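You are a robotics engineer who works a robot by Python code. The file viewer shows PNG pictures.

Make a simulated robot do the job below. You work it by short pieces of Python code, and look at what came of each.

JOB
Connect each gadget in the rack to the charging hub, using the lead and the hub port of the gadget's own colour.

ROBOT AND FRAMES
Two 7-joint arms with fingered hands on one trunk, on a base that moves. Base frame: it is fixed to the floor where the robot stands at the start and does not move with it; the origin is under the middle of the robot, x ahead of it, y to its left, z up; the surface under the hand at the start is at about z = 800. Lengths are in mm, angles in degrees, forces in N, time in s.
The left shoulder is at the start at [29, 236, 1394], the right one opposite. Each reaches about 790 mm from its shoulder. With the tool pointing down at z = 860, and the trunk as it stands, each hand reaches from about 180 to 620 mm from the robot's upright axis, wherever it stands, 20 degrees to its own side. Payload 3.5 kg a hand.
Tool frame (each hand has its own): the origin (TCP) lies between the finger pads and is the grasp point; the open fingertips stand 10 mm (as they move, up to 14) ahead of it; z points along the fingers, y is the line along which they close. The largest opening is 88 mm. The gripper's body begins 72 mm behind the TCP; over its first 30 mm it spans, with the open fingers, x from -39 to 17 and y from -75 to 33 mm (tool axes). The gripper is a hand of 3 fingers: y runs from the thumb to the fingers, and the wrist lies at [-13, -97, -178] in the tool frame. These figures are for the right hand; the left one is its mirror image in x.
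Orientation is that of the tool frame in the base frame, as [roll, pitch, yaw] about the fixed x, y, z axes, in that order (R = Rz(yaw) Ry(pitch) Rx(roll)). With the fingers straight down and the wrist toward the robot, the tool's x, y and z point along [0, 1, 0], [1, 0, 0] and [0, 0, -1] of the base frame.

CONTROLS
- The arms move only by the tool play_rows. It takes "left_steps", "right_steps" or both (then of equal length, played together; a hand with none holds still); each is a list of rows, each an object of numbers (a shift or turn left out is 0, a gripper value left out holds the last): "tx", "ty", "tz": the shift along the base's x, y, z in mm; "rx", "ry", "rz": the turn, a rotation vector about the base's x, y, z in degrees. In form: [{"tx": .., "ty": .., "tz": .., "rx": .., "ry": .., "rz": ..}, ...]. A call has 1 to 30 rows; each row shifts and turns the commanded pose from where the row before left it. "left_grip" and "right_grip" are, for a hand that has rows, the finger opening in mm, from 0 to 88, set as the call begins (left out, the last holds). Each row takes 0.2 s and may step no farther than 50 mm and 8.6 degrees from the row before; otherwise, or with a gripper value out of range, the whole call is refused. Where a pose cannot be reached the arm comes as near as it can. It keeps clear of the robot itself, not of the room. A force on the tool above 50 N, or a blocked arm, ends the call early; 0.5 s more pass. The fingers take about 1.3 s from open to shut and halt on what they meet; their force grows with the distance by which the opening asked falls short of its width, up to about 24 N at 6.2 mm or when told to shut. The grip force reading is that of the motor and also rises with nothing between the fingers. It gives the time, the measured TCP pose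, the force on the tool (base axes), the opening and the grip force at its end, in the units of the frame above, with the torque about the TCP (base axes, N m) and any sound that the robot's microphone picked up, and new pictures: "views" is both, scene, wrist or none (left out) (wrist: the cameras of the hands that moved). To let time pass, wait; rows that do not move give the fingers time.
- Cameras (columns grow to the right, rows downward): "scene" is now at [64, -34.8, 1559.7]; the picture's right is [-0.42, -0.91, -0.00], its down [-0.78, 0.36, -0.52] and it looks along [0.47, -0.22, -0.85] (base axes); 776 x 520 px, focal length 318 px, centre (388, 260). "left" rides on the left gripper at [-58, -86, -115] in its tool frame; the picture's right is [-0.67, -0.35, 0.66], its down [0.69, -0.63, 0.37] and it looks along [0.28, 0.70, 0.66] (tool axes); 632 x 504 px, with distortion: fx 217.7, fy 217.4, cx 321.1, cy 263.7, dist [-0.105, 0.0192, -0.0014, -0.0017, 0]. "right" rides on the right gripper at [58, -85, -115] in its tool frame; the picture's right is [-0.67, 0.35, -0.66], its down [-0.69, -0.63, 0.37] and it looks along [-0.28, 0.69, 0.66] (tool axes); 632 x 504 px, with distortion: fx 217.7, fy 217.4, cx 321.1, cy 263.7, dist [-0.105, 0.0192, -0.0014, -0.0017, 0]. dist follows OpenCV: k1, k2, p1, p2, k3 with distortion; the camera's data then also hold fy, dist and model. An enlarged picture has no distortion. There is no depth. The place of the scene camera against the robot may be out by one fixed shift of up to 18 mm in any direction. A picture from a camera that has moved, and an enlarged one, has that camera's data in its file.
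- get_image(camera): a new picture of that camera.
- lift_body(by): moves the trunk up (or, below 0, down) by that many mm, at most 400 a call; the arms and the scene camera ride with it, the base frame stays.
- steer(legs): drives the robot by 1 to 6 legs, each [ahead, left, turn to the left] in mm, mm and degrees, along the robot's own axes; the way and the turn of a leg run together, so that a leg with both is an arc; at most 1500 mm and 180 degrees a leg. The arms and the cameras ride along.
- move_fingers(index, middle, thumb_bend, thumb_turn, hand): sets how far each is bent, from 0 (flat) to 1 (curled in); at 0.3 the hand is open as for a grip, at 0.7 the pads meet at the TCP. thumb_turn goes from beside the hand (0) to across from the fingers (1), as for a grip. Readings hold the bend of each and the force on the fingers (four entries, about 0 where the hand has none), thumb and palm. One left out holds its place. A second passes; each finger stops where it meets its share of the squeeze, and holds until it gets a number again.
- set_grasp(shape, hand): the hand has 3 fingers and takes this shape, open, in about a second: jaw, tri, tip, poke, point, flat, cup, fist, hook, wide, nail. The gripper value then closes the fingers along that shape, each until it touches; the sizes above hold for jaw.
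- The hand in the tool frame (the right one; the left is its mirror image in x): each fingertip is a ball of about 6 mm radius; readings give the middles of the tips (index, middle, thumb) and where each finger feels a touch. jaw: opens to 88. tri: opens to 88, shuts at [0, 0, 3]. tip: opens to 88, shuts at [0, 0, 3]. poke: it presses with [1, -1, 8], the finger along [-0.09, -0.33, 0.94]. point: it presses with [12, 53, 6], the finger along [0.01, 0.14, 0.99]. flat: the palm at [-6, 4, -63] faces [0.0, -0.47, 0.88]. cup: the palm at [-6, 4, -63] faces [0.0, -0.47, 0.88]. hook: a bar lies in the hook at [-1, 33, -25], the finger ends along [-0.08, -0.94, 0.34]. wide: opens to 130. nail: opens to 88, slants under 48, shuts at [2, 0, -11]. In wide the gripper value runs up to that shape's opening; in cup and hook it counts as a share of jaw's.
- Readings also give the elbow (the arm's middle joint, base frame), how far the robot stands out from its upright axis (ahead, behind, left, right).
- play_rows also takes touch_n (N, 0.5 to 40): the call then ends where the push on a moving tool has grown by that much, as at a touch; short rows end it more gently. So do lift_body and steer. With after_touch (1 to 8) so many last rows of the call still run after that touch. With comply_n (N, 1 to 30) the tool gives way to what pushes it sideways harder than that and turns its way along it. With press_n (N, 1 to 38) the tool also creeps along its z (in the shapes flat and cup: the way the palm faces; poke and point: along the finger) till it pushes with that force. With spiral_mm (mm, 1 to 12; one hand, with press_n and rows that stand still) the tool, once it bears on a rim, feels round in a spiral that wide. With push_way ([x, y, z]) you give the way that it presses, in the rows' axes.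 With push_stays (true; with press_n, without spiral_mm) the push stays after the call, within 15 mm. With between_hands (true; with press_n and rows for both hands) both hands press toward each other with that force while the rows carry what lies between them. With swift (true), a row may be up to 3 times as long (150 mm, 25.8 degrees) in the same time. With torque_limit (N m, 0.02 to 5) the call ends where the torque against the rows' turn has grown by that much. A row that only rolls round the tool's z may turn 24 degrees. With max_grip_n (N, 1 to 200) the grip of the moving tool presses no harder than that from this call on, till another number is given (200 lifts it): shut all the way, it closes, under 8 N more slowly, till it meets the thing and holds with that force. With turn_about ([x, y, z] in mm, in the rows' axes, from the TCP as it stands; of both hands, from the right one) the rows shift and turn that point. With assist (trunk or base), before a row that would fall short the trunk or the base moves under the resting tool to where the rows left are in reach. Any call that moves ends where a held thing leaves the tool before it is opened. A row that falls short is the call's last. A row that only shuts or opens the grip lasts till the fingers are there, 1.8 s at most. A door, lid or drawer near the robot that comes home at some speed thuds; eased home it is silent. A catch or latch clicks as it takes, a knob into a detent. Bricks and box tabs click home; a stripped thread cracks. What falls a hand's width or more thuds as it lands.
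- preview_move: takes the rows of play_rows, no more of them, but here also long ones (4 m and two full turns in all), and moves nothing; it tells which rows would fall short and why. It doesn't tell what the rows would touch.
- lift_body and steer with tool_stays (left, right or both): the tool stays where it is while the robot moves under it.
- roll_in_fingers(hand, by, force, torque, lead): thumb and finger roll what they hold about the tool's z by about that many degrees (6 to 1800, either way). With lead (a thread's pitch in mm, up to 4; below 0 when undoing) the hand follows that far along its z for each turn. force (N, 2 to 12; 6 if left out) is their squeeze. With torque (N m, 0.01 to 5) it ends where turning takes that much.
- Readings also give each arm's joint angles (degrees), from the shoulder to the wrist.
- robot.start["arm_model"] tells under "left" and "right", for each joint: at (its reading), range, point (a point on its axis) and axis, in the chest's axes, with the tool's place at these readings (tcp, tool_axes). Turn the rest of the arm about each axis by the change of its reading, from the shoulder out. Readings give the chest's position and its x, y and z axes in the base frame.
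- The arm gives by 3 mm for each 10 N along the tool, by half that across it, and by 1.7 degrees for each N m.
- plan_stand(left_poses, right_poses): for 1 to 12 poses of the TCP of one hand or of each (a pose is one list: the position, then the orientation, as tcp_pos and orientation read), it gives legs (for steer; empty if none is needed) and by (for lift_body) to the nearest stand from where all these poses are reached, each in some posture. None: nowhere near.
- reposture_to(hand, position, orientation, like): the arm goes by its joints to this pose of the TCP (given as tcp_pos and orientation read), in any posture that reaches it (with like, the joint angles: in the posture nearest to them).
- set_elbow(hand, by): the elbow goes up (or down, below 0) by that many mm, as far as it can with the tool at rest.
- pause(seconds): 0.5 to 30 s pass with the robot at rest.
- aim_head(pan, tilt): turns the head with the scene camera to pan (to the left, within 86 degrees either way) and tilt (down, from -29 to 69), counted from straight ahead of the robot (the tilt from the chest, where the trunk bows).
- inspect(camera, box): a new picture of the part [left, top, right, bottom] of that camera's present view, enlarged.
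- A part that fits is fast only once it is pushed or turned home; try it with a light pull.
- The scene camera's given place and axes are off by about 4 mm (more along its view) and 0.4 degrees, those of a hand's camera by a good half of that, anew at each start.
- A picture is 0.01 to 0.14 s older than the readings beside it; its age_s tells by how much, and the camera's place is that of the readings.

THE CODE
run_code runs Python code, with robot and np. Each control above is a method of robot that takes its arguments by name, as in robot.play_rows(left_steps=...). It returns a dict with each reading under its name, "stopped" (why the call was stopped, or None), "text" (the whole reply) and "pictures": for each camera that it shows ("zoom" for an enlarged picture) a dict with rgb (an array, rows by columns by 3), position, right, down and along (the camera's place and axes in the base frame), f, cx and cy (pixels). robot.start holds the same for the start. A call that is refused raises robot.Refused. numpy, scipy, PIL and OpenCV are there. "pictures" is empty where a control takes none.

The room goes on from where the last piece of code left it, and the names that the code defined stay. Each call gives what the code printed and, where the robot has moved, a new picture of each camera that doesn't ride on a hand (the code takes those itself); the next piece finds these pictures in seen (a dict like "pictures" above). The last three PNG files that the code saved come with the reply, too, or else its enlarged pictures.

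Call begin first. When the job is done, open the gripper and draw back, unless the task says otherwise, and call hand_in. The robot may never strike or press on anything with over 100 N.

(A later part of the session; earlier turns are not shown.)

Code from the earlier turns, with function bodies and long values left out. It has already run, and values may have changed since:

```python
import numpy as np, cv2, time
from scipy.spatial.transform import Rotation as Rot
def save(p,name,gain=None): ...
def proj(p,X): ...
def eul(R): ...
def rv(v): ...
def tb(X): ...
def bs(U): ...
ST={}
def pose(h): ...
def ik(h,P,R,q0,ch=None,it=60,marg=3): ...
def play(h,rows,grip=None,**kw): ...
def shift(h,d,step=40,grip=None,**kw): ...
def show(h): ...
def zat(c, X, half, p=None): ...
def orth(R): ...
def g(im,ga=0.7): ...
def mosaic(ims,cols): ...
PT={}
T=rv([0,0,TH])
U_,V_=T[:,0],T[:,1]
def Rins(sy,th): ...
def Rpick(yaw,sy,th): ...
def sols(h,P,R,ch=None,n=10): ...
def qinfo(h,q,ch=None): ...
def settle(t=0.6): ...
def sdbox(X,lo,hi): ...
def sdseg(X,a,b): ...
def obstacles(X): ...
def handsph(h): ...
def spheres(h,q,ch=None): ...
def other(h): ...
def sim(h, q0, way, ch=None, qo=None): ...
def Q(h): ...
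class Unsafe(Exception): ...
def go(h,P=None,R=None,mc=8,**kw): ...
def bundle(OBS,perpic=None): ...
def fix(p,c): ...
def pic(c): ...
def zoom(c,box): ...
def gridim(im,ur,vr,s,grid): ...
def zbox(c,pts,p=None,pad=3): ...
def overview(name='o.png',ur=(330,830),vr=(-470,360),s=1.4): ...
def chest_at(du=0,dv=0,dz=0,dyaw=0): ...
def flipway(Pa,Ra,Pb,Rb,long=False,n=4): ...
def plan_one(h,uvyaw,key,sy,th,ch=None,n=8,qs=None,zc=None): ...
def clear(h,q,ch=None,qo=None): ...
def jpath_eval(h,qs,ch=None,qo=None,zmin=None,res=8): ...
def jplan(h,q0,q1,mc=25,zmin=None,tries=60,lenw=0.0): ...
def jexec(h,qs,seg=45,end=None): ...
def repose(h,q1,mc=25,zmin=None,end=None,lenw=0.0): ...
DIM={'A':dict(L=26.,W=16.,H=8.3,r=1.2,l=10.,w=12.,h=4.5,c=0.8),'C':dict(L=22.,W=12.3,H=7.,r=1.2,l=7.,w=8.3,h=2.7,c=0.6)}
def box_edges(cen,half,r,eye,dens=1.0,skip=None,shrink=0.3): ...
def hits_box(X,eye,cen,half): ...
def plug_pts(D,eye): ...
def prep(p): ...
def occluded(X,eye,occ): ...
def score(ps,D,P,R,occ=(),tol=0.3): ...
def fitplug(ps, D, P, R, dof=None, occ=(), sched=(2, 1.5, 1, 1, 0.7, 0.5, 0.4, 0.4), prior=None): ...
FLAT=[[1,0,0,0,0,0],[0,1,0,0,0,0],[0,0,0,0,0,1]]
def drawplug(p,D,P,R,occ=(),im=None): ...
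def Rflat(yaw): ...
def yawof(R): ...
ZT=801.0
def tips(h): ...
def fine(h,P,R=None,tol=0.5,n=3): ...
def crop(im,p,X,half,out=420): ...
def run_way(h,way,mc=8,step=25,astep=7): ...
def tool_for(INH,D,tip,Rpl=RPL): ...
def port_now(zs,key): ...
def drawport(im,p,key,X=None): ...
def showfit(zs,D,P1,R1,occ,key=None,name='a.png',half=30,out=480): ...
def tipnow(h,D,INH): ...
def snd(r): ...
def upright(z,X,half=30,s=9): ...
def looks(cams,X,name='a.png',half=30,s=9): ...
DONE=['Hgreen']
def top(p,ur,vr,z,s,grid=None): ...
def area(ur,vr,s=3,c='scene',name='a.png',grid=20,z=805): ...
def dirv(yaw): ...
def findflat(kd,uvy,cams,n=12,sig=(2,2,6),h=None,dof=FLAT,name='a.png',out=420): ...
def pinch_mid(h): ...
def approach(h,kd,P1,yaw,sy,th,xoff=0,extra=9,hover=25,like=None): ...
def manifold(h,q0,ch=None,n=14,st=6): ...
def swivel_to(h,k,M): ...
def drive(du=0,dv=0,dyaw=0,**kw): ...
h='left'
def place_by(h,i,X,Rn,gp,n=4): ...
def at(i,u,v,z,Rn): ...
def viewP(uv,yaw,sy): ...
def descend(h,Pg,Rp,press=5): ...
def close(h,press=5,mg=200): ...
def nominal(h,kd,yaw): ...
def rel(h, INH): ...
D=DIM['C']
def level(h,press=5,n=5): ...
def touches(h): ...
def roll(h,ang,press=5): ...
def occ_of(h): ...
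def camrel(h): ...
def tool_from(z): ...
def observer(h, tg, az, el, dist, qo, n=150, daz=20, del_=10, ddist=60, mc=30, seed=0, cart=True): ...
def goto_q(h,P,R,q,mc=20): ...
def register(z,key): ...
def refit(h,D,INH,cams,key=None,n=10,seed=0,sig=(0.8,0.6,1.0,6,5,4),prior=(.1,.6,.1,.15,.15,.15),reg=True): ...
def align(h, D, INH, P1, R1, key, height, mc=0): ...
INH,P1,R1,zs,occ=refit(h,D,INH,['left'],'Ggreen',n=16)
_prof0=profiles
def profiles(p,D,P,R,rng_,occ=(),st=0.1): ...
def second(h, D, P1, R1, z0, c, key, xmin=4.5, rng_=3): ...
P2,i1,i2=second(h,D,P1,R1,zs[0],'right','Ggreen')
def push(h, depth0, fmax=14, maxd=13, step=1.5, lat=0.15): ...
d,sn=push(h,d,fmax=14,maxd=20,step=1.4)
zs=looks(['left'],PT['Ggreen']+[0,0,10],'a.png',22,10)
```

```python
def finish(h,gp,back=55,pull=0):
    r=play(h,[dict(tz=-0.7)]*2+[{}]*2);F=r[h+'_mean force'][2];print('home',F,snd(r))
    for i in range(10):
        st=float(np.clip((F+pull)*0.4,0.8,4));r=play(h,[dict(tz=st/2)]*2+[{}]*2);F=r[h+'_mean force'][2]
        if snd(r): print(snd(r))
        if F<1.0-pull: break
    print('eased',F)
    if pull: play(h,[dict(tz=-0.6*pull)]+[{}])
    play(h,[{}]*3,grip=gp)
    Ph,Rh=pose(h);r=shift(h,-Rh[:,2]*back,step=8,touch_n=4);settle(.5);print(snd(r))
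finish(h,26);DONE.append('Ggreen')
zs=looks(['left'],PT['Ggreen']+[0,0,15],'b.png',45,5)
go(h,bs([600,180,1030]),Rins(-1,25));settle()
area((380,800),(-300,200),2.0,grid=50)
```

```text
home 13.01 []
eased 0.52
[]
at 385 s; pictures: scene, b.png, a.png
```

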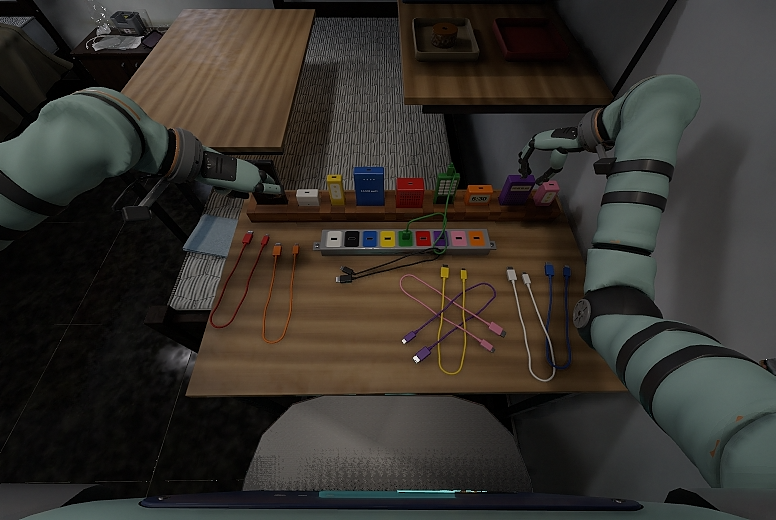

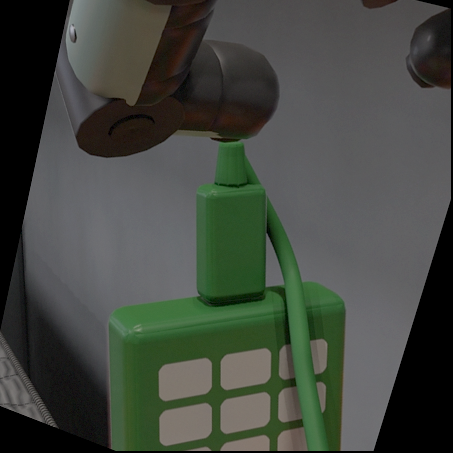

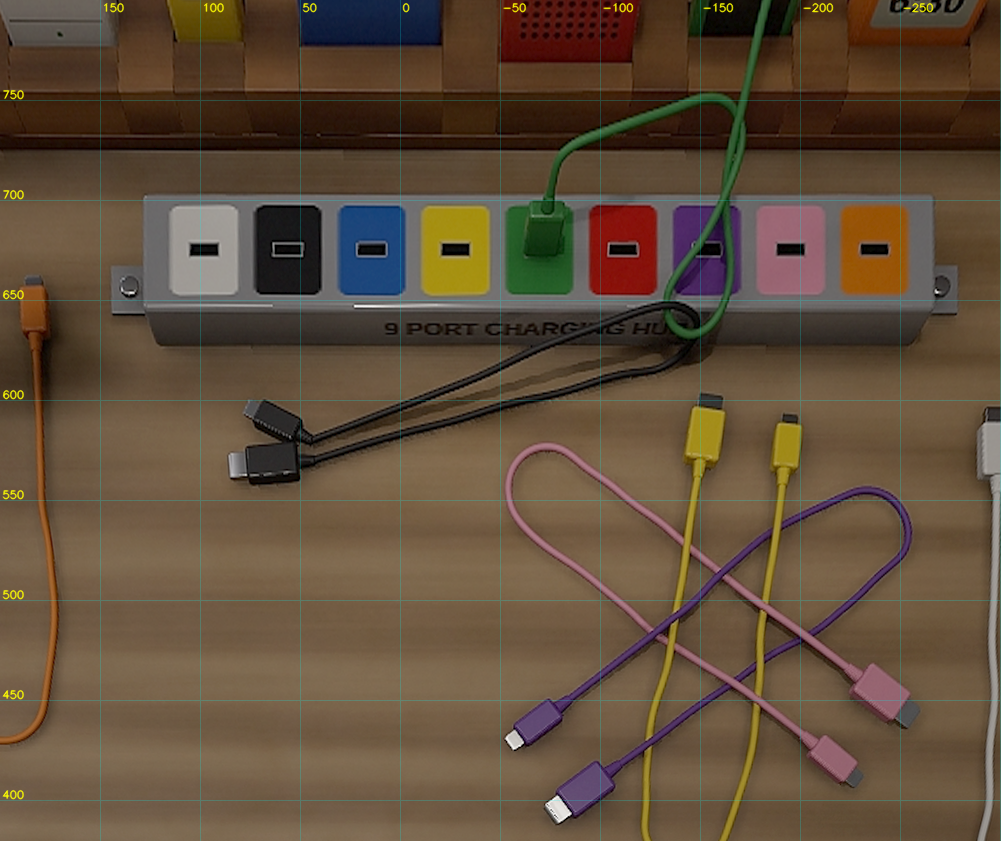

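```python
h='left';Rv=Rpick(90,-1,90)
play(h,[{}]*3,grip=21)
print(sim(h,Q(h),[(bs([560,130,950]),Rv),(bs([560,110,850]),Rv),(bs([568,64,808]),Rv),(bs([400,420,880]),Rpick(115,-1,90))],qo=Q('right')))
go(h,bs([560,130,950]),Rv);go(h,bs([560,110,840]),Rv,step=20);settle();show(h)
PA,RA=findflat('A',(568,64,90),['left'],h='left',sig=(3,3,6),n=14,out=400,name='b.png')
PC,RC=findflat('C',(590,62,60),['left'],h='left',sig=(3,3,6),n=14,out=400,name='a.png')
```

```text
(array([-33.55,  94.81, -15.62, 131.99,  20.82, -56.03, 120.34]), True, (28.093541948405232, 'knuckle-hub'), np.float64(9.949923541267594))
left tb [559.87 110.29 839.5 ] z [-0. -0. -1.] y [ 1. -0. -0.] F [0.8, -0.1, 0.0] w 21.4 ff [0.0, 0.1, 0.0, 0.1, 0.1, 0.0] q [ 24.  36. -48. 113.  35. -94.  90.] elb [ 305.  362. 1008.]
found A [566.89  62.83 805.5 ] [ 0.   0.  93.1] [0.87 0.87 0.87 0.87]
found C [587.91  60.41 805.  ] [ 0.   0.  62.8] [0.76 0.76 0.76 0.76]
at 392 s; pictures: scene, b.png, a.png
```

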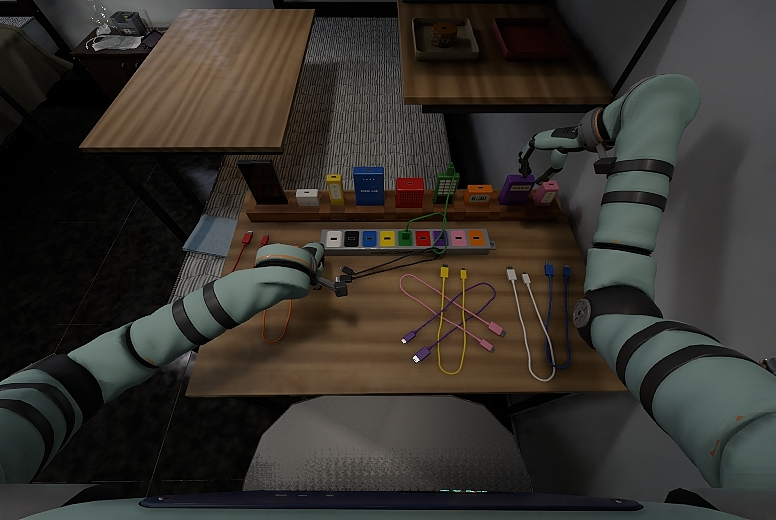

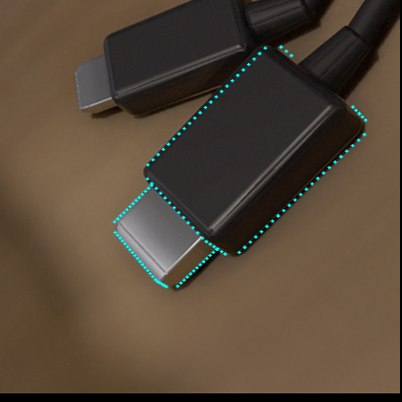

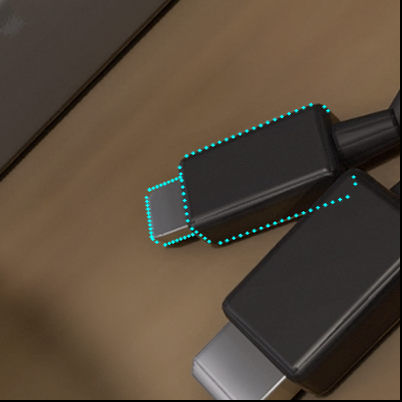

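```python
yaw=yawof(RA);a=dirv(yaw);Rv=Rpick(yaw,-1,90);mid=pinch_mid(h)
Pg=np.r_[PA[:2],ZT+8.5]-Rv@mid
go(h,Pg+a*34+[0,0,12],Rv,step=10);settle(.5);fine(h,Pg+a*34,Rv,tol=0.8,n=2);print(tips(h)@T,ST['left_ft_force'])
r=shift(h,-a*31,step=2.5,touch_n=4);settle(.5);print(tips(h)@T)
save(zat(h,pose(h)[0],60),'b.png',0.6)
r=play(h,[{}]*4,press_n=3,push_way=[0,0,-1]);print(touches(h))
close(h,3,200);play(h,[dict(tz=4.)]*4);settle(.5);show(h)
save(zat(h,pose(h)[0],60),'a.png',0.6)
```

```text
[[583.13  96.8  807.68]
 [562.09 105.04 835.58]
 [549.4   94.72 809.24]] [-0.3, 0.6, 0.4]
[[584.83  65.34 807.48]
 [563.78  73.57 835.38]
 [551.09  63.26 809.04]]
[([582.0, 62.1, 800.1], [-3.0, -3.6, -6.5]), None, None]
closed [580.53  63.34 806.41 556.16  63.89 807.61] 12.8 [22.6, 0.1, 0.0, 0.0, 21.0, 0.1]
left tb [566.93  66.01 809.5 ] z [-0. -0. -1.] y [ 1.    0.06 -0.  ] F [0.4, -0.9, 0.2] w 11.9 ff [20.0, 0.1, 0.0, 0.0, 20.0, 0.0] q [ 26.  26. -51. 103.  28. -94.  93.] elb [314. 314. 989.]
at 404 s; pictures: scene, b.png, a.png
```

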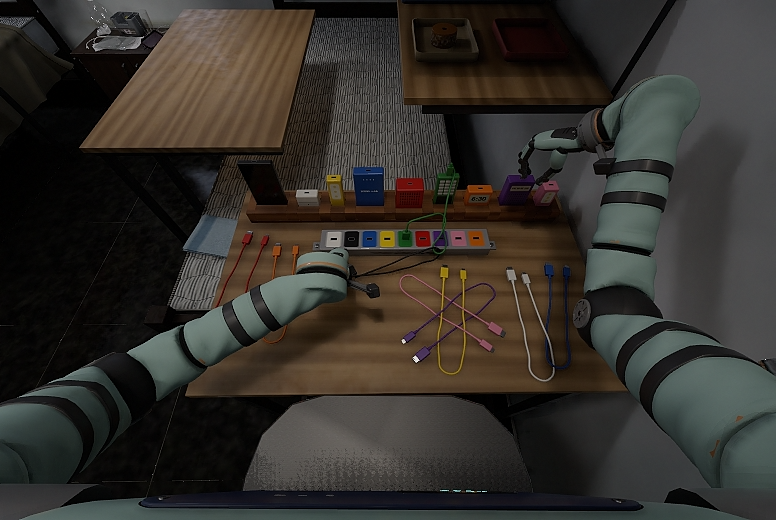

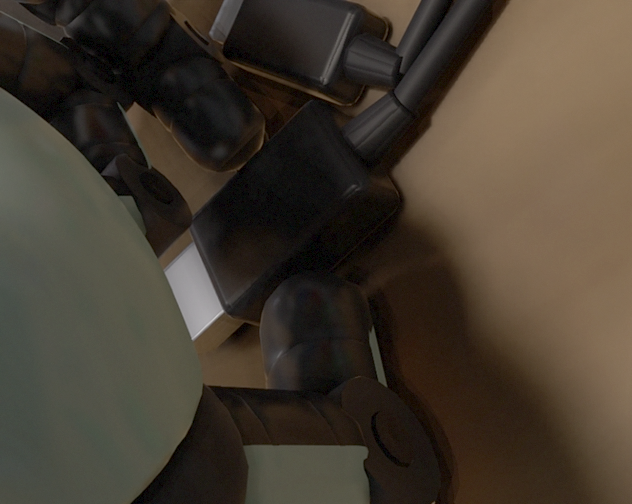

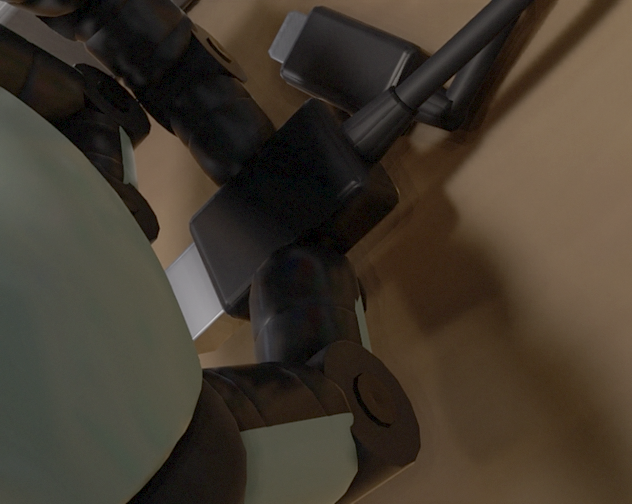

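```python
go(h,bs([555,110,850]),Rpick(100,-1,90),step=12,touch_n=3)
go(h,bs([505,260,870]),Rpick(108,-1,90),step=12,touch_n=3);settle(.5);show(h)
zz=area((480,760),(-220,200),2.2,grid=50)
save(zat('right',bs([630,-90,830]),80),'b.png',0.6)
```

```text
left tb [506.02 260.44 868.6 ] z [-0.    0.01 -1.  ] y [ 0.95  0.31 -0.  ] F [0.5, -1.3, -0.1] w 11.5 ff [19.4, 0.1, 0.0, 0.0, 19.3, 0.0] q [  4.  52. -29. 129.  40. -98.  97.] elb [ 204.  445. 1042.]
at 414 s; pictures: scene, a.png, b.png
```

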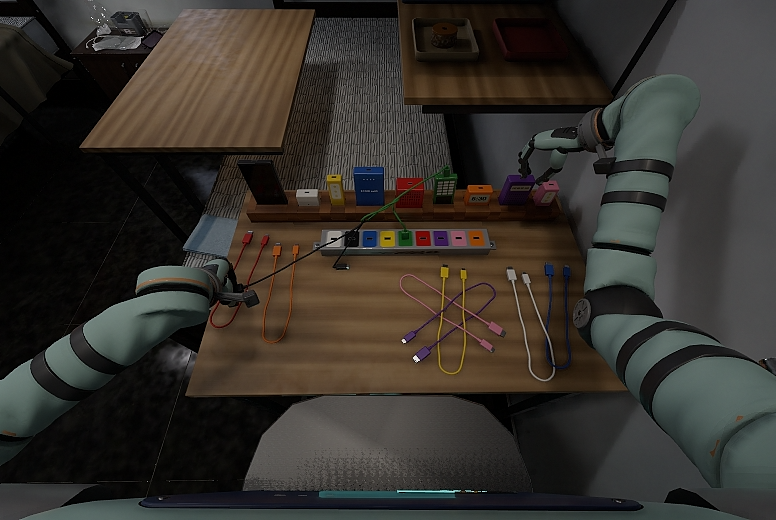

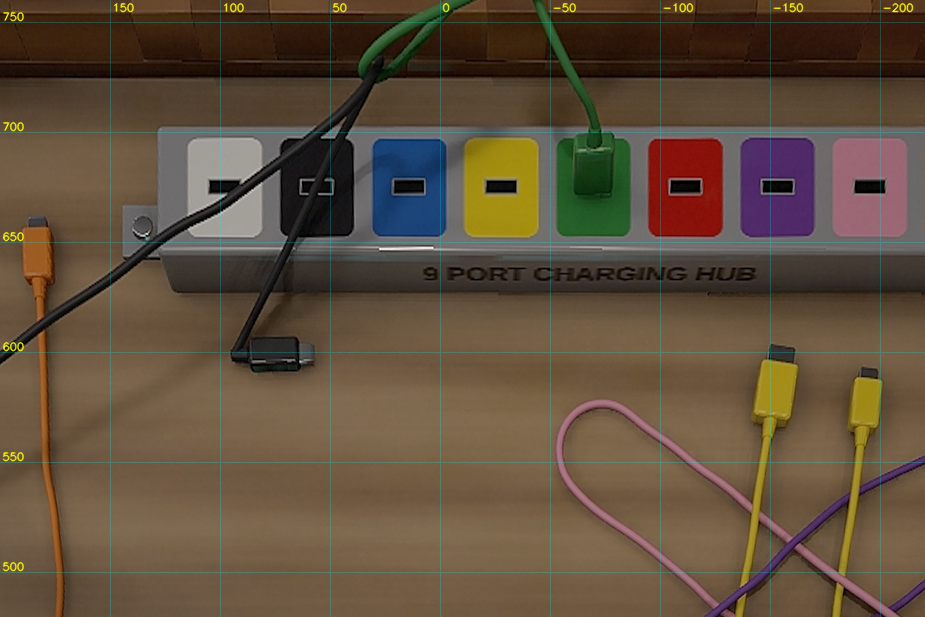

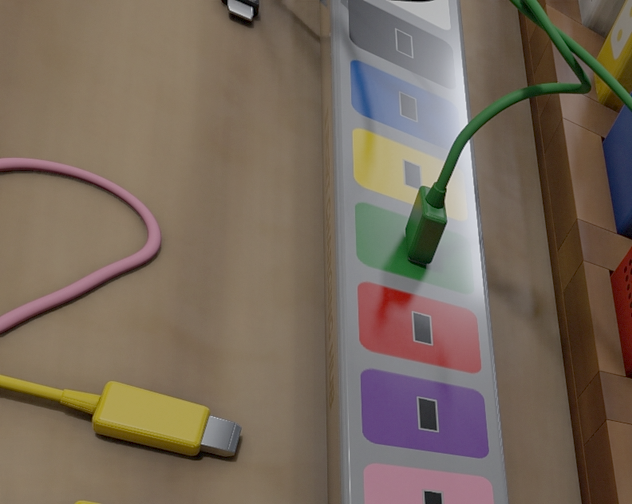

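```python
Ph,Rh=pose(h);d=bs([-0.5,0.86,0.03])
for i in range(4):
    r=go(h,pose(h)[0]+d*30,Rpick(115,-1,90),step=6,touch_n=2);settle(.5);print(tb(pose(h)[0]),tb(ST['left_mean force']),ST['left_width'])
    if r['stopped'] or np.linalg.norm(ST['left_mean force'])>2.2: break
zs=looks(['scene','right'],bs([660,20,870]),'a.png',70,4)
```

```text
[490.49 283.96 870.3 ] [ 0.02 -0.47  0.54] 11.5
[473.74 310.97 871.8 ] [ 0.47 -0.27 -0.19] 11.5
[459.26 337.71 871.5 ] [ 0.48 -0.53 -0.02] 11.4
[445.39 362.32 873.  ] [ 0.36 -0.21  0.31] 11.4
at 422 s; pictures: scene, a.png
```

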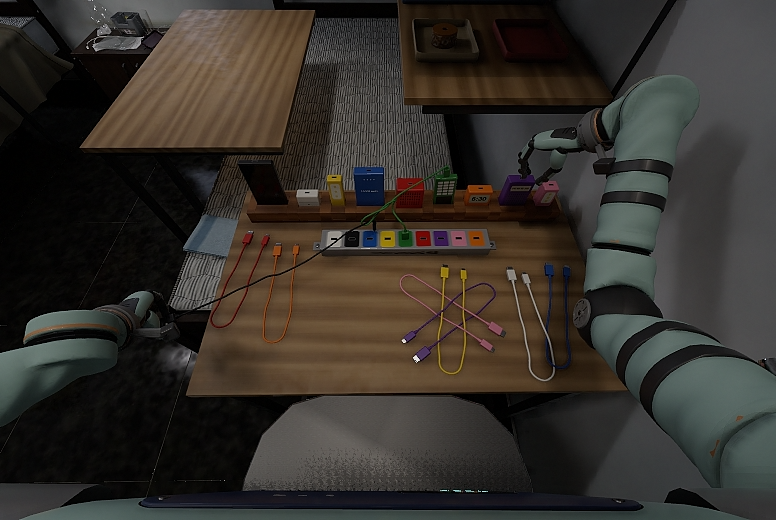

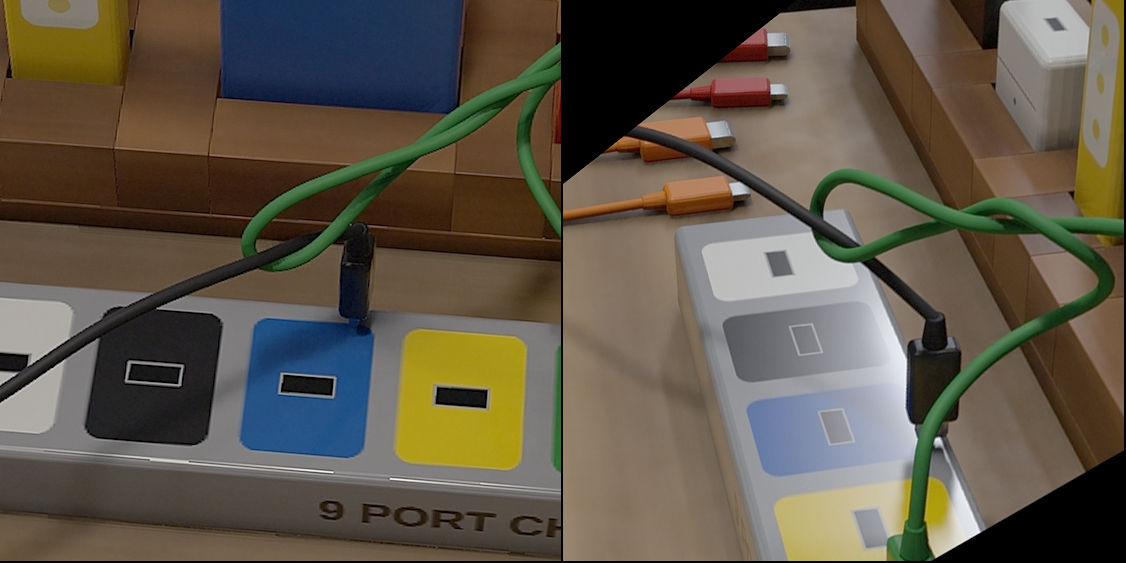

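```python
for i in range(4):
    r=go(h,pose(h)[0]+d*22,Rpick(115,-1,90),step=5,touch_n=2);settle(.5);print(tb(pose(h)[0]),tb(ST['left_mean force']),ST['left_width'],snd(r))
    if r['stopped'] or np.linalg.norm(ST['left_mean force'])>1.8: break
zs=looks(['scene','right'],bs([650,40,860]),'a.png',70,4)
```

```text
[433.75 381.76 874.7 ] [ 0.14 -0.16  0.2 ] 11.4 []
[421.68 400.13 873.8 ] [ 0.44 -0.37 -0.1 ] 11.4 []
[412.64 419.9  874.7 ] [-0.06 -0.11  0.17] 11.4 []
[400.64 436.94 876.3 ] [ 0.28 -0.45 -0.37] 11.4 []
at 430 s; pictures: scene, a.png
```

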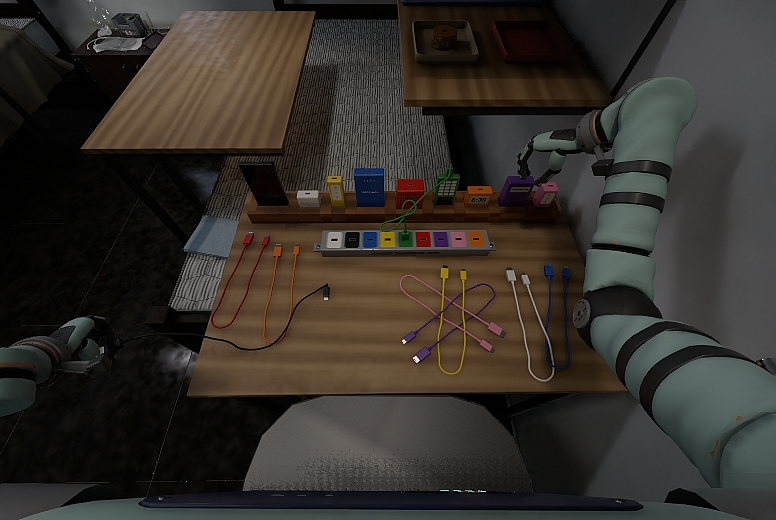

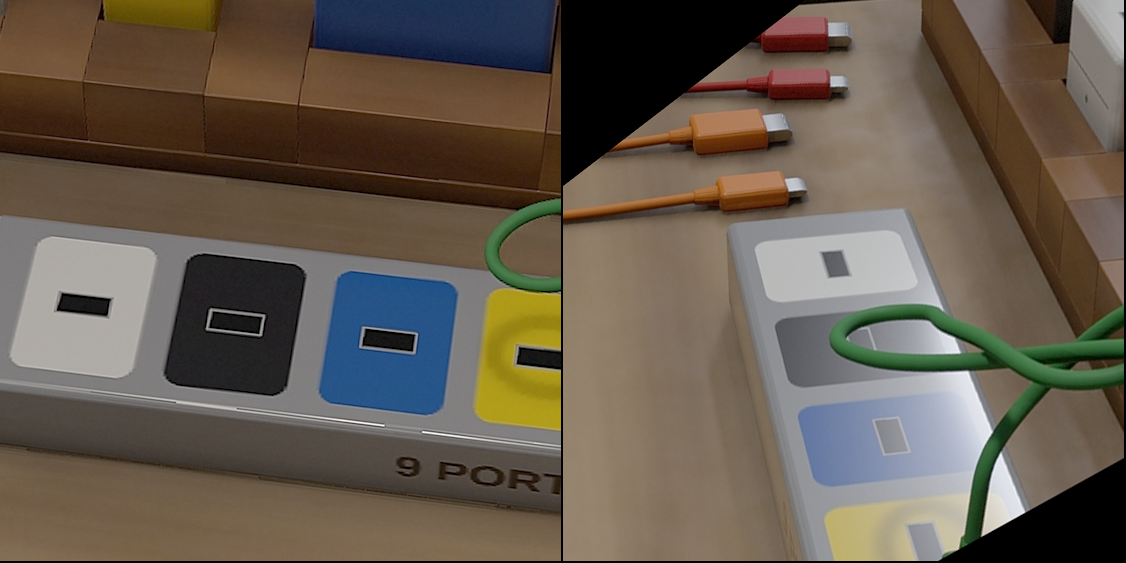

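```python
way=[(bs([410,400,940]),Rpick(105,-1,90)),(bs([440,250,950]),Rpick(70,-1,90)),(bs([480,100,920]),Rpick(20,-1,90)),(bs([575,35,850]),Rpick(-5,-1,90))]
print(sim(h,Q(h),way,qo=Q('right')))
run_way(h,way,step=15,astep=4);settle();show(h)
zz=area((340,720),(-150,300),2.0,grid=50)
```

```text
(array([-32.14,  89.12,  -0.05, 141.  ,  43.07, -52.39,  78.2 ]), False, (153.8091592374246, 'thumb-table'), 0)
Traceback (most recent call last):
  File "code92", line 3, in <module>
    run_way(h,way,step=15,astep=4);settle();show(h)
    ~~~~~~~^^^^^^^^^^^^^^^^^^^^^^^
  File "code36", line 4, in run_way
    if not ok or w[0]<mc: raise Unsafe(str((ok,w,q.round())))
                          ^^^^^^^^^^^^^^^^^^^^^^^^^^^^^^^^^^^
Unsafe: (False, (153.8091592374246, 'thumb-table'), array([-32.,  89.,  -0., 141.,  43., -52.,  78.]))
at 430 s; pictures: none, as the robot has not moved
```

```python
for way in ([(bs([450,400,930]),Rpick(110,-1,90)),(bs([490,250,930]),Rpick(80,-1,90)),(bs([490,90,910]),Rpick(25,-1,90)),(bs([575,35,850]),Rpick(-5,-1,90))],
            [(bs([480,380,920]),Rpick(110,-1,90)),(bs([520,200,920]),Rpick(80,-1,90)),(bs([520,60,900]),Rpick(30,-1,90)),(bs([575,35,850]),Rpick(-5,-1,90))]):
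    s=sim(h,Q(h),way,qo=Q('right'));print(s)
    if s[1] and s[2][0]>10: break
run_way(h,way,step=15,astep=4);settle();show(h)
zz=area((340,720),(-150,300),2.0,grid=50)
```

```text
(array([ 49.64,  36.68, -61.41,  83.92, 105.6 , -64.61, -35.12]), True, (69.89440847045631, 'thumb-hub'), np.float64(6.416560103202812))
left tb [574.64  33.89 851.  ] z [-0.   -0.01 -1.  ] y [-0.09 -1.    0.01] F [0.1, 0.0, 0.5] w 11.4 ff [20.2, 0.0, 0.0, 0.1, 20.1, 0.1] q [ 48.  37. -59.  85. 105. -66. -34.] elb [ 406.  341. 1085.]
at 440 s; pictures: scene, a.png
```

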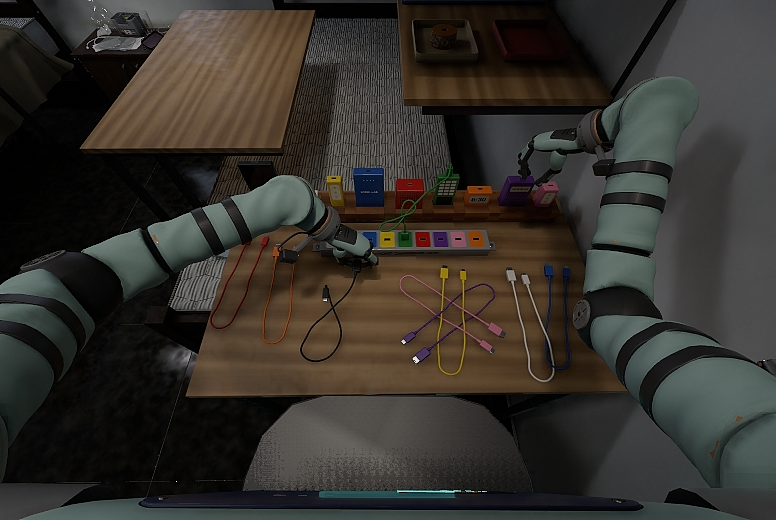

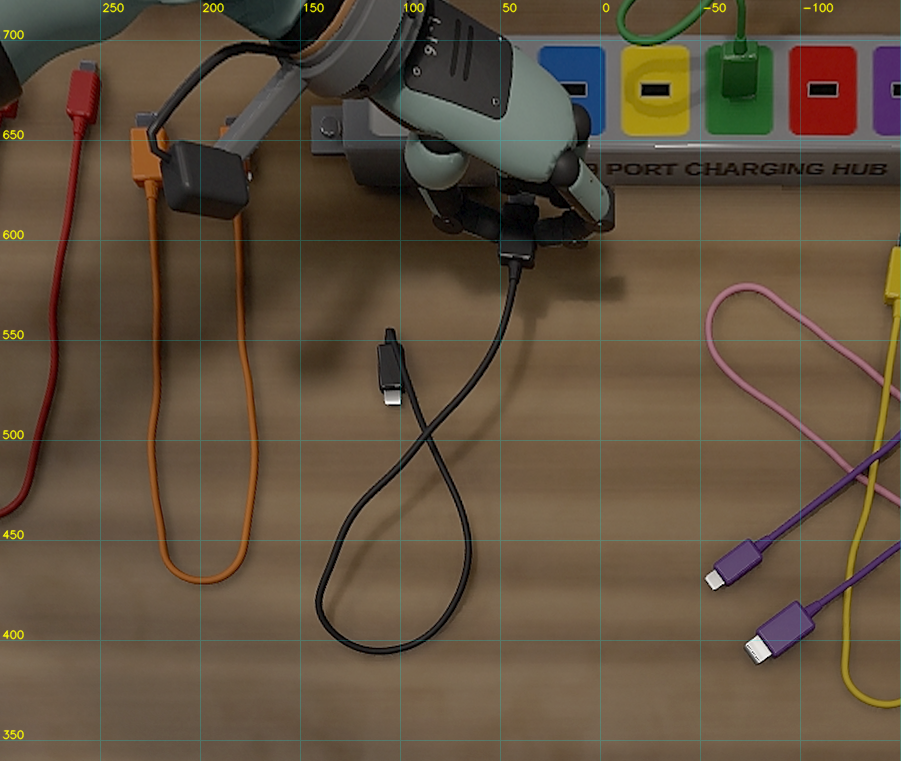

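```python
def setdown(h,kd,up=50):
    z=tips(h)[[0,2],2].mean();shift(h,[0,0,-(z-ZT-6-7)],step=8)
    r=play(h,[dict(tz=-1.5)]*9,touch_n=2.5)
    play(h,[{}]*3,grip=DIM[kd]['W']+9);shift(h,[0,0,12],step=4);shift(h,[0,0,up],step=15)
def best_plan(h,pl,key,sy=None,th=45,n=20,ch=None):
    sy=sy or (1 if h=='left' else -1)
    o=plan_one(h,pl,key,sy,th,ch,n=n)
    o.sort(key=lambda x:-min(x[5][0],2*x[6],clear(h,x[2],ch)[0],x[4][0]+15))
    for x in o[:2]: print(x[1],x[2],x[3],x[4:])
    return o
setdown(h,'A');settle()
PA,RA=findflat('A',(575,34,-5),['scene'],sig=(3,3,6),n=14,out=400,name='b.png')
o=best_plan(h,(*tb(PA)[:2],yawof(RA)),'Hblack')
```

```text
STOP stopped in row 7 (left hand): the force on the tool changed by as much as was asked; the commanded pose now lies on the row's line, as far along as the tool got
found A [578.46  37.7  805.5 ] [  0.    0.  -13.1] [0.12 0.11 0.11 0.1 ]
True [  98.    1. -133.   96.   89. -100. -103.] [ 47.  43. -73.  92.  26. -23.  -9.] ((26.189212838765684, 'knuckle-table'), (34.514832681646226, 'thumb-hub'), 10)
False [ 32.  14. -65.  97. 104. 138. -77.] [  73.   42. -109.   92.  145.   26. -126.] ((26.18889802522517, 'knuckle-table'), (34.51654805506575, 'thumb-hub'), 8)
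at 448 s; pictures: scene, b.png
```

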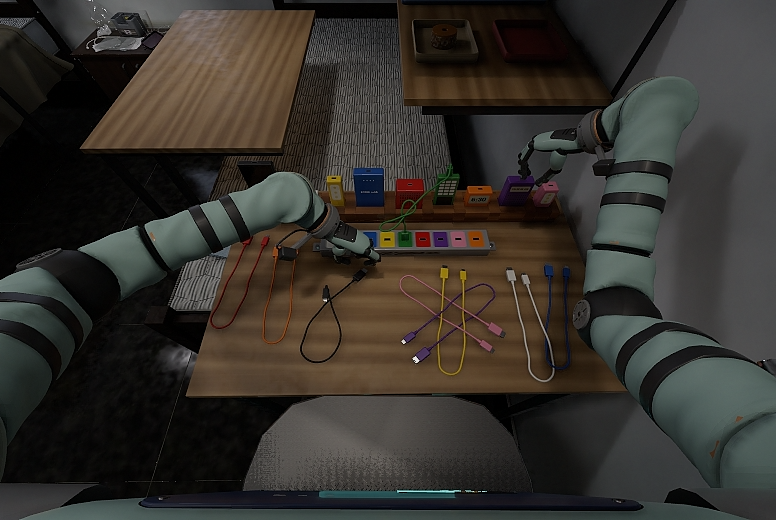

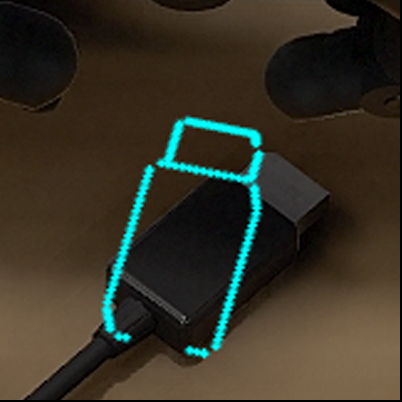

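```python
lib15=r'''
def coarse(z,D,uvy,du=14,dy=50,occ=()):
    lab=prep(z);P0=bs([uvy[0],uvy[1],ZT+D['H']/2]);gs=np.arange(-du,du+.1,1.0);O=np.array([bs([a,b,0]) for a in gs for b in gs]);out=[]
    for y in np.arange(-dy,dy+.1,4):
        R=Rflat(uvy[2]+y);X,N,E,k=plug_pts(D,(z['position']-P0)@R);Xw=X[::2]@R.T+P0;Nw=N[::2]@R.T
        a=proj(z,Xw[None]+O[:,None]+Nw[None]*0.9).astype(np.float32);b=proj(z,Xw[None]+O[:,None]-Nw[None]*0.9).astype(np.float32)
        d=np.linalg.norm(cv2.remap(lab,a[...,0],a[...,1],cv2.INTER_LINEAR,borderMode=cv2.BORDER_REPLICATE)-cv2.remap(lab,b[...,0],b[...,1],cv2.INTER_LINEAR,borderMode=cv2.BORDER_REPLICATE),axis=2)
        s=np.minimum(d,22).mean(1);i=s.argmax();out.append((s[i],P0+O[i],uvy[2]+y))
    out.sort(key=lambda x:-x[0]);return out
def findflat(kd,uvy,cams,du=12,dy=40,h=None,name='a.png',out=360):
    D=DIM[kd];P0=bs([uvy[0],uvy[1],ZT+D['H']/2]);zs=[zat(c,P0,65 if c=='scene' else 60) for c in cams];occ=occ_of(h) if h else ()
    best=[]
    for s,P,y in coarse(zs[0],D,uvy,du,dy)[:8]:
        P1,R1,s=fitplug(zs,D,P,Rflat(y),FLAT,occ,sched=(1.2,1,.7,.5,.4,.4));best.append((s,P1,R1))
    best.sort(key=lambda x:-x[0]);s,P1,R1=best[0]
    print('found',kd,tb(P1)[:2],round(yawof(R1),1),np.round([b[0] for b in best[:3]],2))
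    if name: showfit(zs,D,P1,R1,occ,name=name,out=out,half=32)
    return P1,R1
def to_view(h,kd,uvy,q,sy=None,th=45,zmin=None):
    sy=sy or (1 if h=='left' else -1);Rp=Rpick(uvy[2],sy,th);Pv=viewP(uvy,uvy[2],sy)+Rp[:,2]*(11 if ST[h+'_shape']=='nail' else 0)+[0,0,6]
    Pu=Pv+[0,0,75];q,ok=ik(h,Pu,Rp,q);assert ok
    goto_q(h,Pu,Rp,q);go(h,Pv,Rp,step=20,mc=3);settle(.5)
def grasp(h,kd,P1,R1,sy=None,th=45,xoff=1.0,extra=8,press=4,lift=24,name='a.png'):
    sy=sy or (1 if h=='left' else -1);yaw=yawof(R1);D=DIM[kd]
    Pg,Rp=approach(h,kd,P1,yaw,sy,th,xoff=xoff,extra=extra,hover=14)
    descend(h,Pg,Rp,press)
    for i in range(3):
        f=ST[h+'_finger forces']
        if min(f[0],f[4])>0.5: break
        roll(h,1.3 if f[0]>f[4] else -1.3,press)
    tc=touches(h);print(' touches',[None if t is None else t[0] for t in tc])
    if any(t is not None and t[0][2]>803 for t in tc) or tips(h)[[0,2],2].max()>810.5:
        save(zat(h,pose(h)[0],60),name,0.6);raise Unsafe('finger stands on something')
    close(h,press,12);INH=nominal(h,kd,yaw)
    play(h,[dict(tz=lift/6)]*6,max_grip_n=200);settle(.5)
    INH,P1,R1,zs,occ=refit(h,D,INH,[h],n=16,sig=(1.5,.5,1.2,8,5,5));print(' w',ST[h+'_width'],ST[h+'_finger forces'][0])
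    showfit(zs,D,P1,R1,occ,out=420,half=26,name=name);return INH
'''
open('lib15.py','w').write(lib15);exec(lib15)
PA,RA=findflat('A',(575,34,-30),['scene'],name='b.png')
o=best_plan(h,(*tb(PA)[:2],yawof(RA)),'Hblack')
```

```text
found A [576.24  34.64] -35.7 [0.29 0.29 0.29]
True [  51.   31.  -89.  108.   34. -117. -152.] [ 15.  -1.  -6.  91.  53. -67. -83.] ((26.187012577068344, 'knuckle-table'), (28.199960964107703, 'elbow-trunk'), 19)
False [ 11.  12. -46. 107.  -8. -92. 150.] [  67.   44. -102.   92.  -14.  -23.   53.] ((18.651000530767902, 'fore-trunk'), (31.938770771622643, 'fore-trunk'), 14)
at 448 s; pictures: b.png
```

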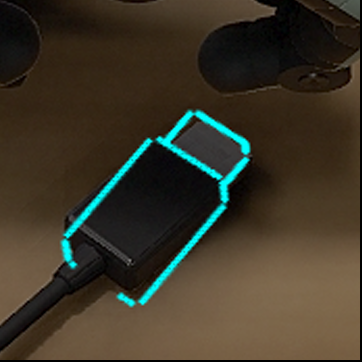

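```python
pl=(*tb(PA)[:2],yawof(RA));PLAN=o[0]
shift(h,[0,0,50],step=20)
to_view(h,'A',pl,PLAN[2]);show(h)
PA,RA=findflat('A',pl,[h],du=6,dy=16,h=h,name='b.png',out=500)
```

```text
path 2 (np.float64(41.692866368554675), 'tcp') [567.  46. 862.] [584.  85. 911.]
left tb [566.    65.63 836.8 ] z [ 0.58 -0.41 -0.7 ] y [0.58 0.81 0.  ] F [-0.1, -0.4, -0.3] w 25.6 ff [0.0, 0.0, 0.0, 0.1, 0.1, 0.0] q [  50.   34.  -94.  108.   28. -112. -149.] elb [ 401.  327. 1068.]
found A [575.67  37.23] -46.3 [0.7  0.69 0.61]
at 454 s; pictures: scene, b.png
```

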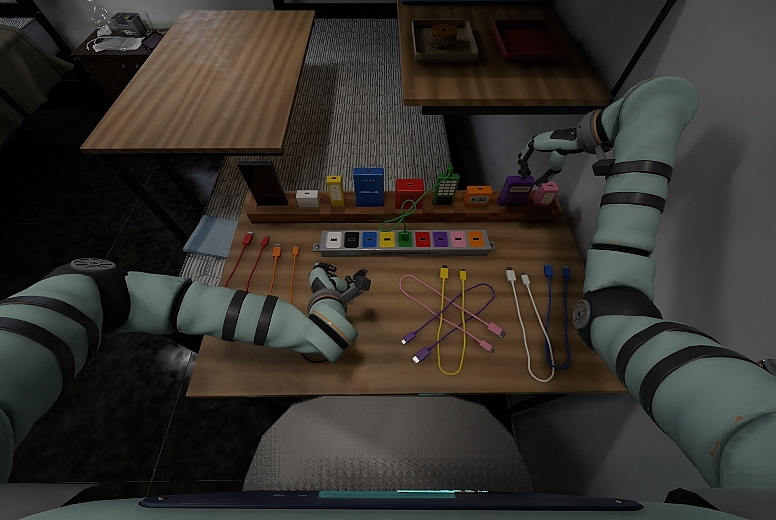

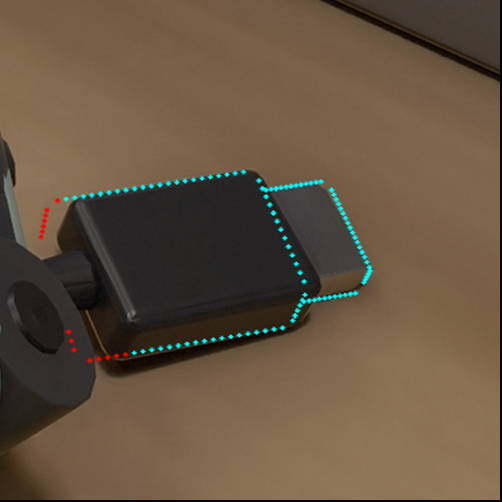

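```python
def fit6(kd,P,R,cams,h=None,n=24,sig=(1.5,1,1,10,6,4),name='a.png',out=420):
    D=DIM[kd];zs=[zat(c,P,65 if c=='scene' else 53) for c in cams];occ=occ_of(h) if h else ();rg=np.random.default_rng(1);best=[]
    for i in range(n):
        d=rg.normal(0,1,6)*sig*(i>0);P1,R1,s=fitplug(zs,D,P+R@d[:3],R@rv(d[3:]),occ=occ,prior=[.05,.05,.3,.03,.05,.05],sched=(1.5,1,1,.7,.5,.4,.4));best.append((s,P1,R1))
    best.sort(key=lambda x:-x[0]);s,P1,R1=best[0];print('fit6',tb(P1),eul(T.T@R1).round(1),np.round([b[0] for b in best[:3]],2))
    if name: showfit(zs,D,P1,R1,occ,name=name,out=out,half=30)
    return P1,R1
PA,RA=fit6('A',PA+RA[:,0]*1.5,RA,[h,'right'],h,out=500)
```

```text
fit6 [576.46  35.86 805.72] [ -0.2   8.4 -40.6] [0.65 0.65 0.65]
at 454 s; pictures: a.png
```

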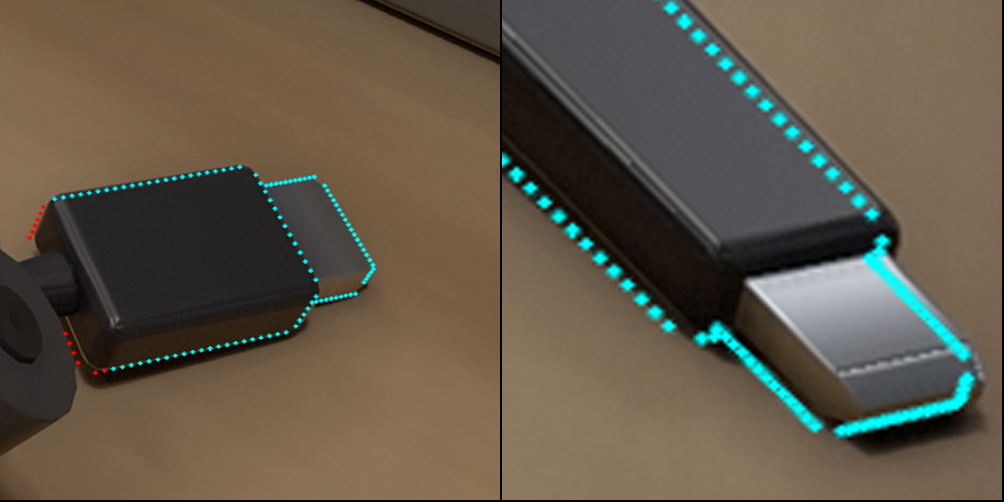

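```python
def nominal(h,kd,yaw,pitch=0):
    Ph,Rh=pose(h);m=Ph+Rh@pinch_mid(h);P=np.r_[m[:2],ZT+DIM[kd]['H']/2+0.7];return (P-Ph)@Rh,Rh.T@Rflat(yaw)@rv([0,pitch,0])
src=lib15[lib15.index('def grasp'):].replace("INH=nominal(h,kd,yaw)","INH=nominal(h,kd,yaw,eul(T.T@R1)[1]*0.7)");exec(src)
D=DIM['A'];INH=grasp(h,'A',PA,RA,th=50,xoff=0)
```

```text
STOP stopped in row 8 (left hand): the force on the tool changed by as much as was asked; the commanded pose now lies on the row's line, as far along as the tool got
tips [588.48  50.21 806.46 566.61  21.42 806.56] F [0.27 0.55 2.43] [1.2, 2.4, 0.1, 0.1, 0.6, 0.0]
 touches [[588.1, 46.4, 799.1], [566.3, 46.3, 806.1], [564.7, 19.2, 798.8]]
Traceback (most recent call last):
  File "code98", line 4, in <module>
    D=DIM['A'];INH=grasp(h,'A',PA,RA,th=50,xoff=0)
                   ~~~~~^^^^^^^^^^^^^^^^^^^^^^^^^^
Unsafe: finger stands on something
at 466 s; pictures: scene, a.png
```

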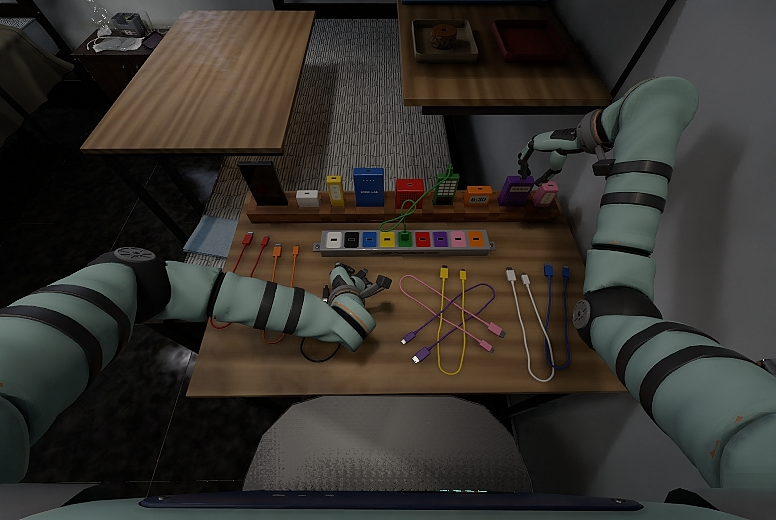

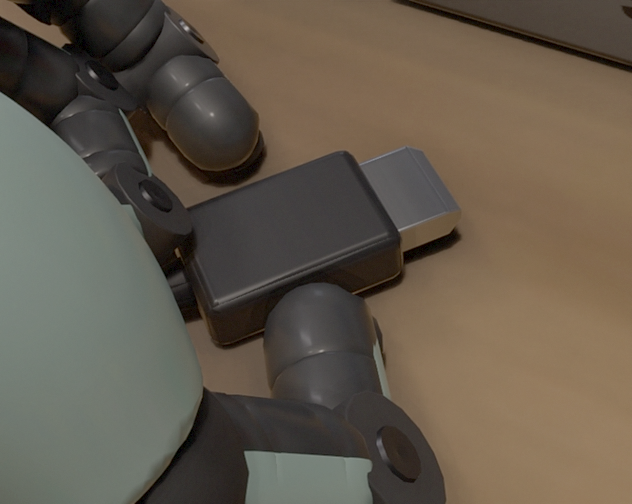

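```python
src=src.replace("for t in tc) or","for t in tc[::2]) or");exec(src)
def close_lift(h,kd,yaw,press=4,lift=24,name='a.png',pitch=0):
    D=DIM[kd];close(h,press,12);INH=nominal(h,kd,yaw,pitch)
    play(h,[dict(tz=lift/6)]*6,max_grip_n=200);settle(.5)
    INH,P1,R1,zs,occ=refit(h,D,INH,[h],n=16,sig=(1.5,.5,1.2,8,5,5));print(' w',ST[h+'_width'],ST[h+'_finger forces'][0])
    showfit(zs,D,P1,R1,occ,out=420,half=26,name=name);return INH
INH=close_lift(h,'A',yawof(RA),pitch=3)
def plan_flip(h,INH,D,key,mids=None,hz=None,front=45,low=14):
    Ph,Rh=pose(h);out=[];Pt,Rt=tool_for(INH,D,PT[key]+[0,0,low]);t=tb(Pt)
    for lg in(False,True):
        if lg and np.degrees(Rot.from_matrix(Rt@Rh.T).magnitude())<120: continue
        for k,mid in enumerate(mids or [[min(t[0]-60,590),t[1],max(900,t[2]+10)],[min(t[0]-60,590),(t[1]+tb(Ph)[1])/2,max(930,t[2]+10)],[560,t[1],max(900,t[2])]]):
            Pa=np.r_[Ph[:2],hz or 870]
            way=[(Pa,Rh)]+flipway(Pa,Rh,bs(mid),Rt,lg)+[(Pt-U_*front,Rt),(Pt,Rt)]
            q,ok,w,jm=sim(h,Q(h),way+[(Pt-[0,0,low+10],Rt)],qo=Q(other(h)))
            if ok: out.append((min(w[0],2*jm,25)-k-lg*3,lg,way,q.round(),w,round(jm)))
    out.sort(key=lambda x:-x[0])
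    for x in out[:3]: print(x[0],x[1],x[3:])
    return out
fp=plan_flip(h,INH,D,'Hblack')
```

```text
closed [584.2   42.82 806.62 567.6   24.25 807.13] 13.5 [11.7, 0.0, 0.1, 0.0, 10.6, 0.0]
fit [0.89 0.89 0.89] [0.89] moved [ 1.7   0.71 -0.41] [-0.9 -6.5 -3.5] tips [[-0.3, 11.4, 1.9], [-0.2, -14.6, 0.4]] reg []
 w 10.8 9.5
15.954829859040736 True (array([ 17.,  16., -24.,  87.,  60., -38., -87.]), (18.954829859040736, 'thumb-hub'), 14)
14.954761254810727 True (array([ 17.,  16., -24.,  87.,  60., -39., -87.]), (18.954761254810727, 'thumb-hub'), 14)
13.954870314658628 True (array([ 17.,  16., -24.,  87.,  60., -38., -86.]), (18.954870314658628, 'thumb-hub'), 14)
at 469 s; pictures: scene, a.png
```

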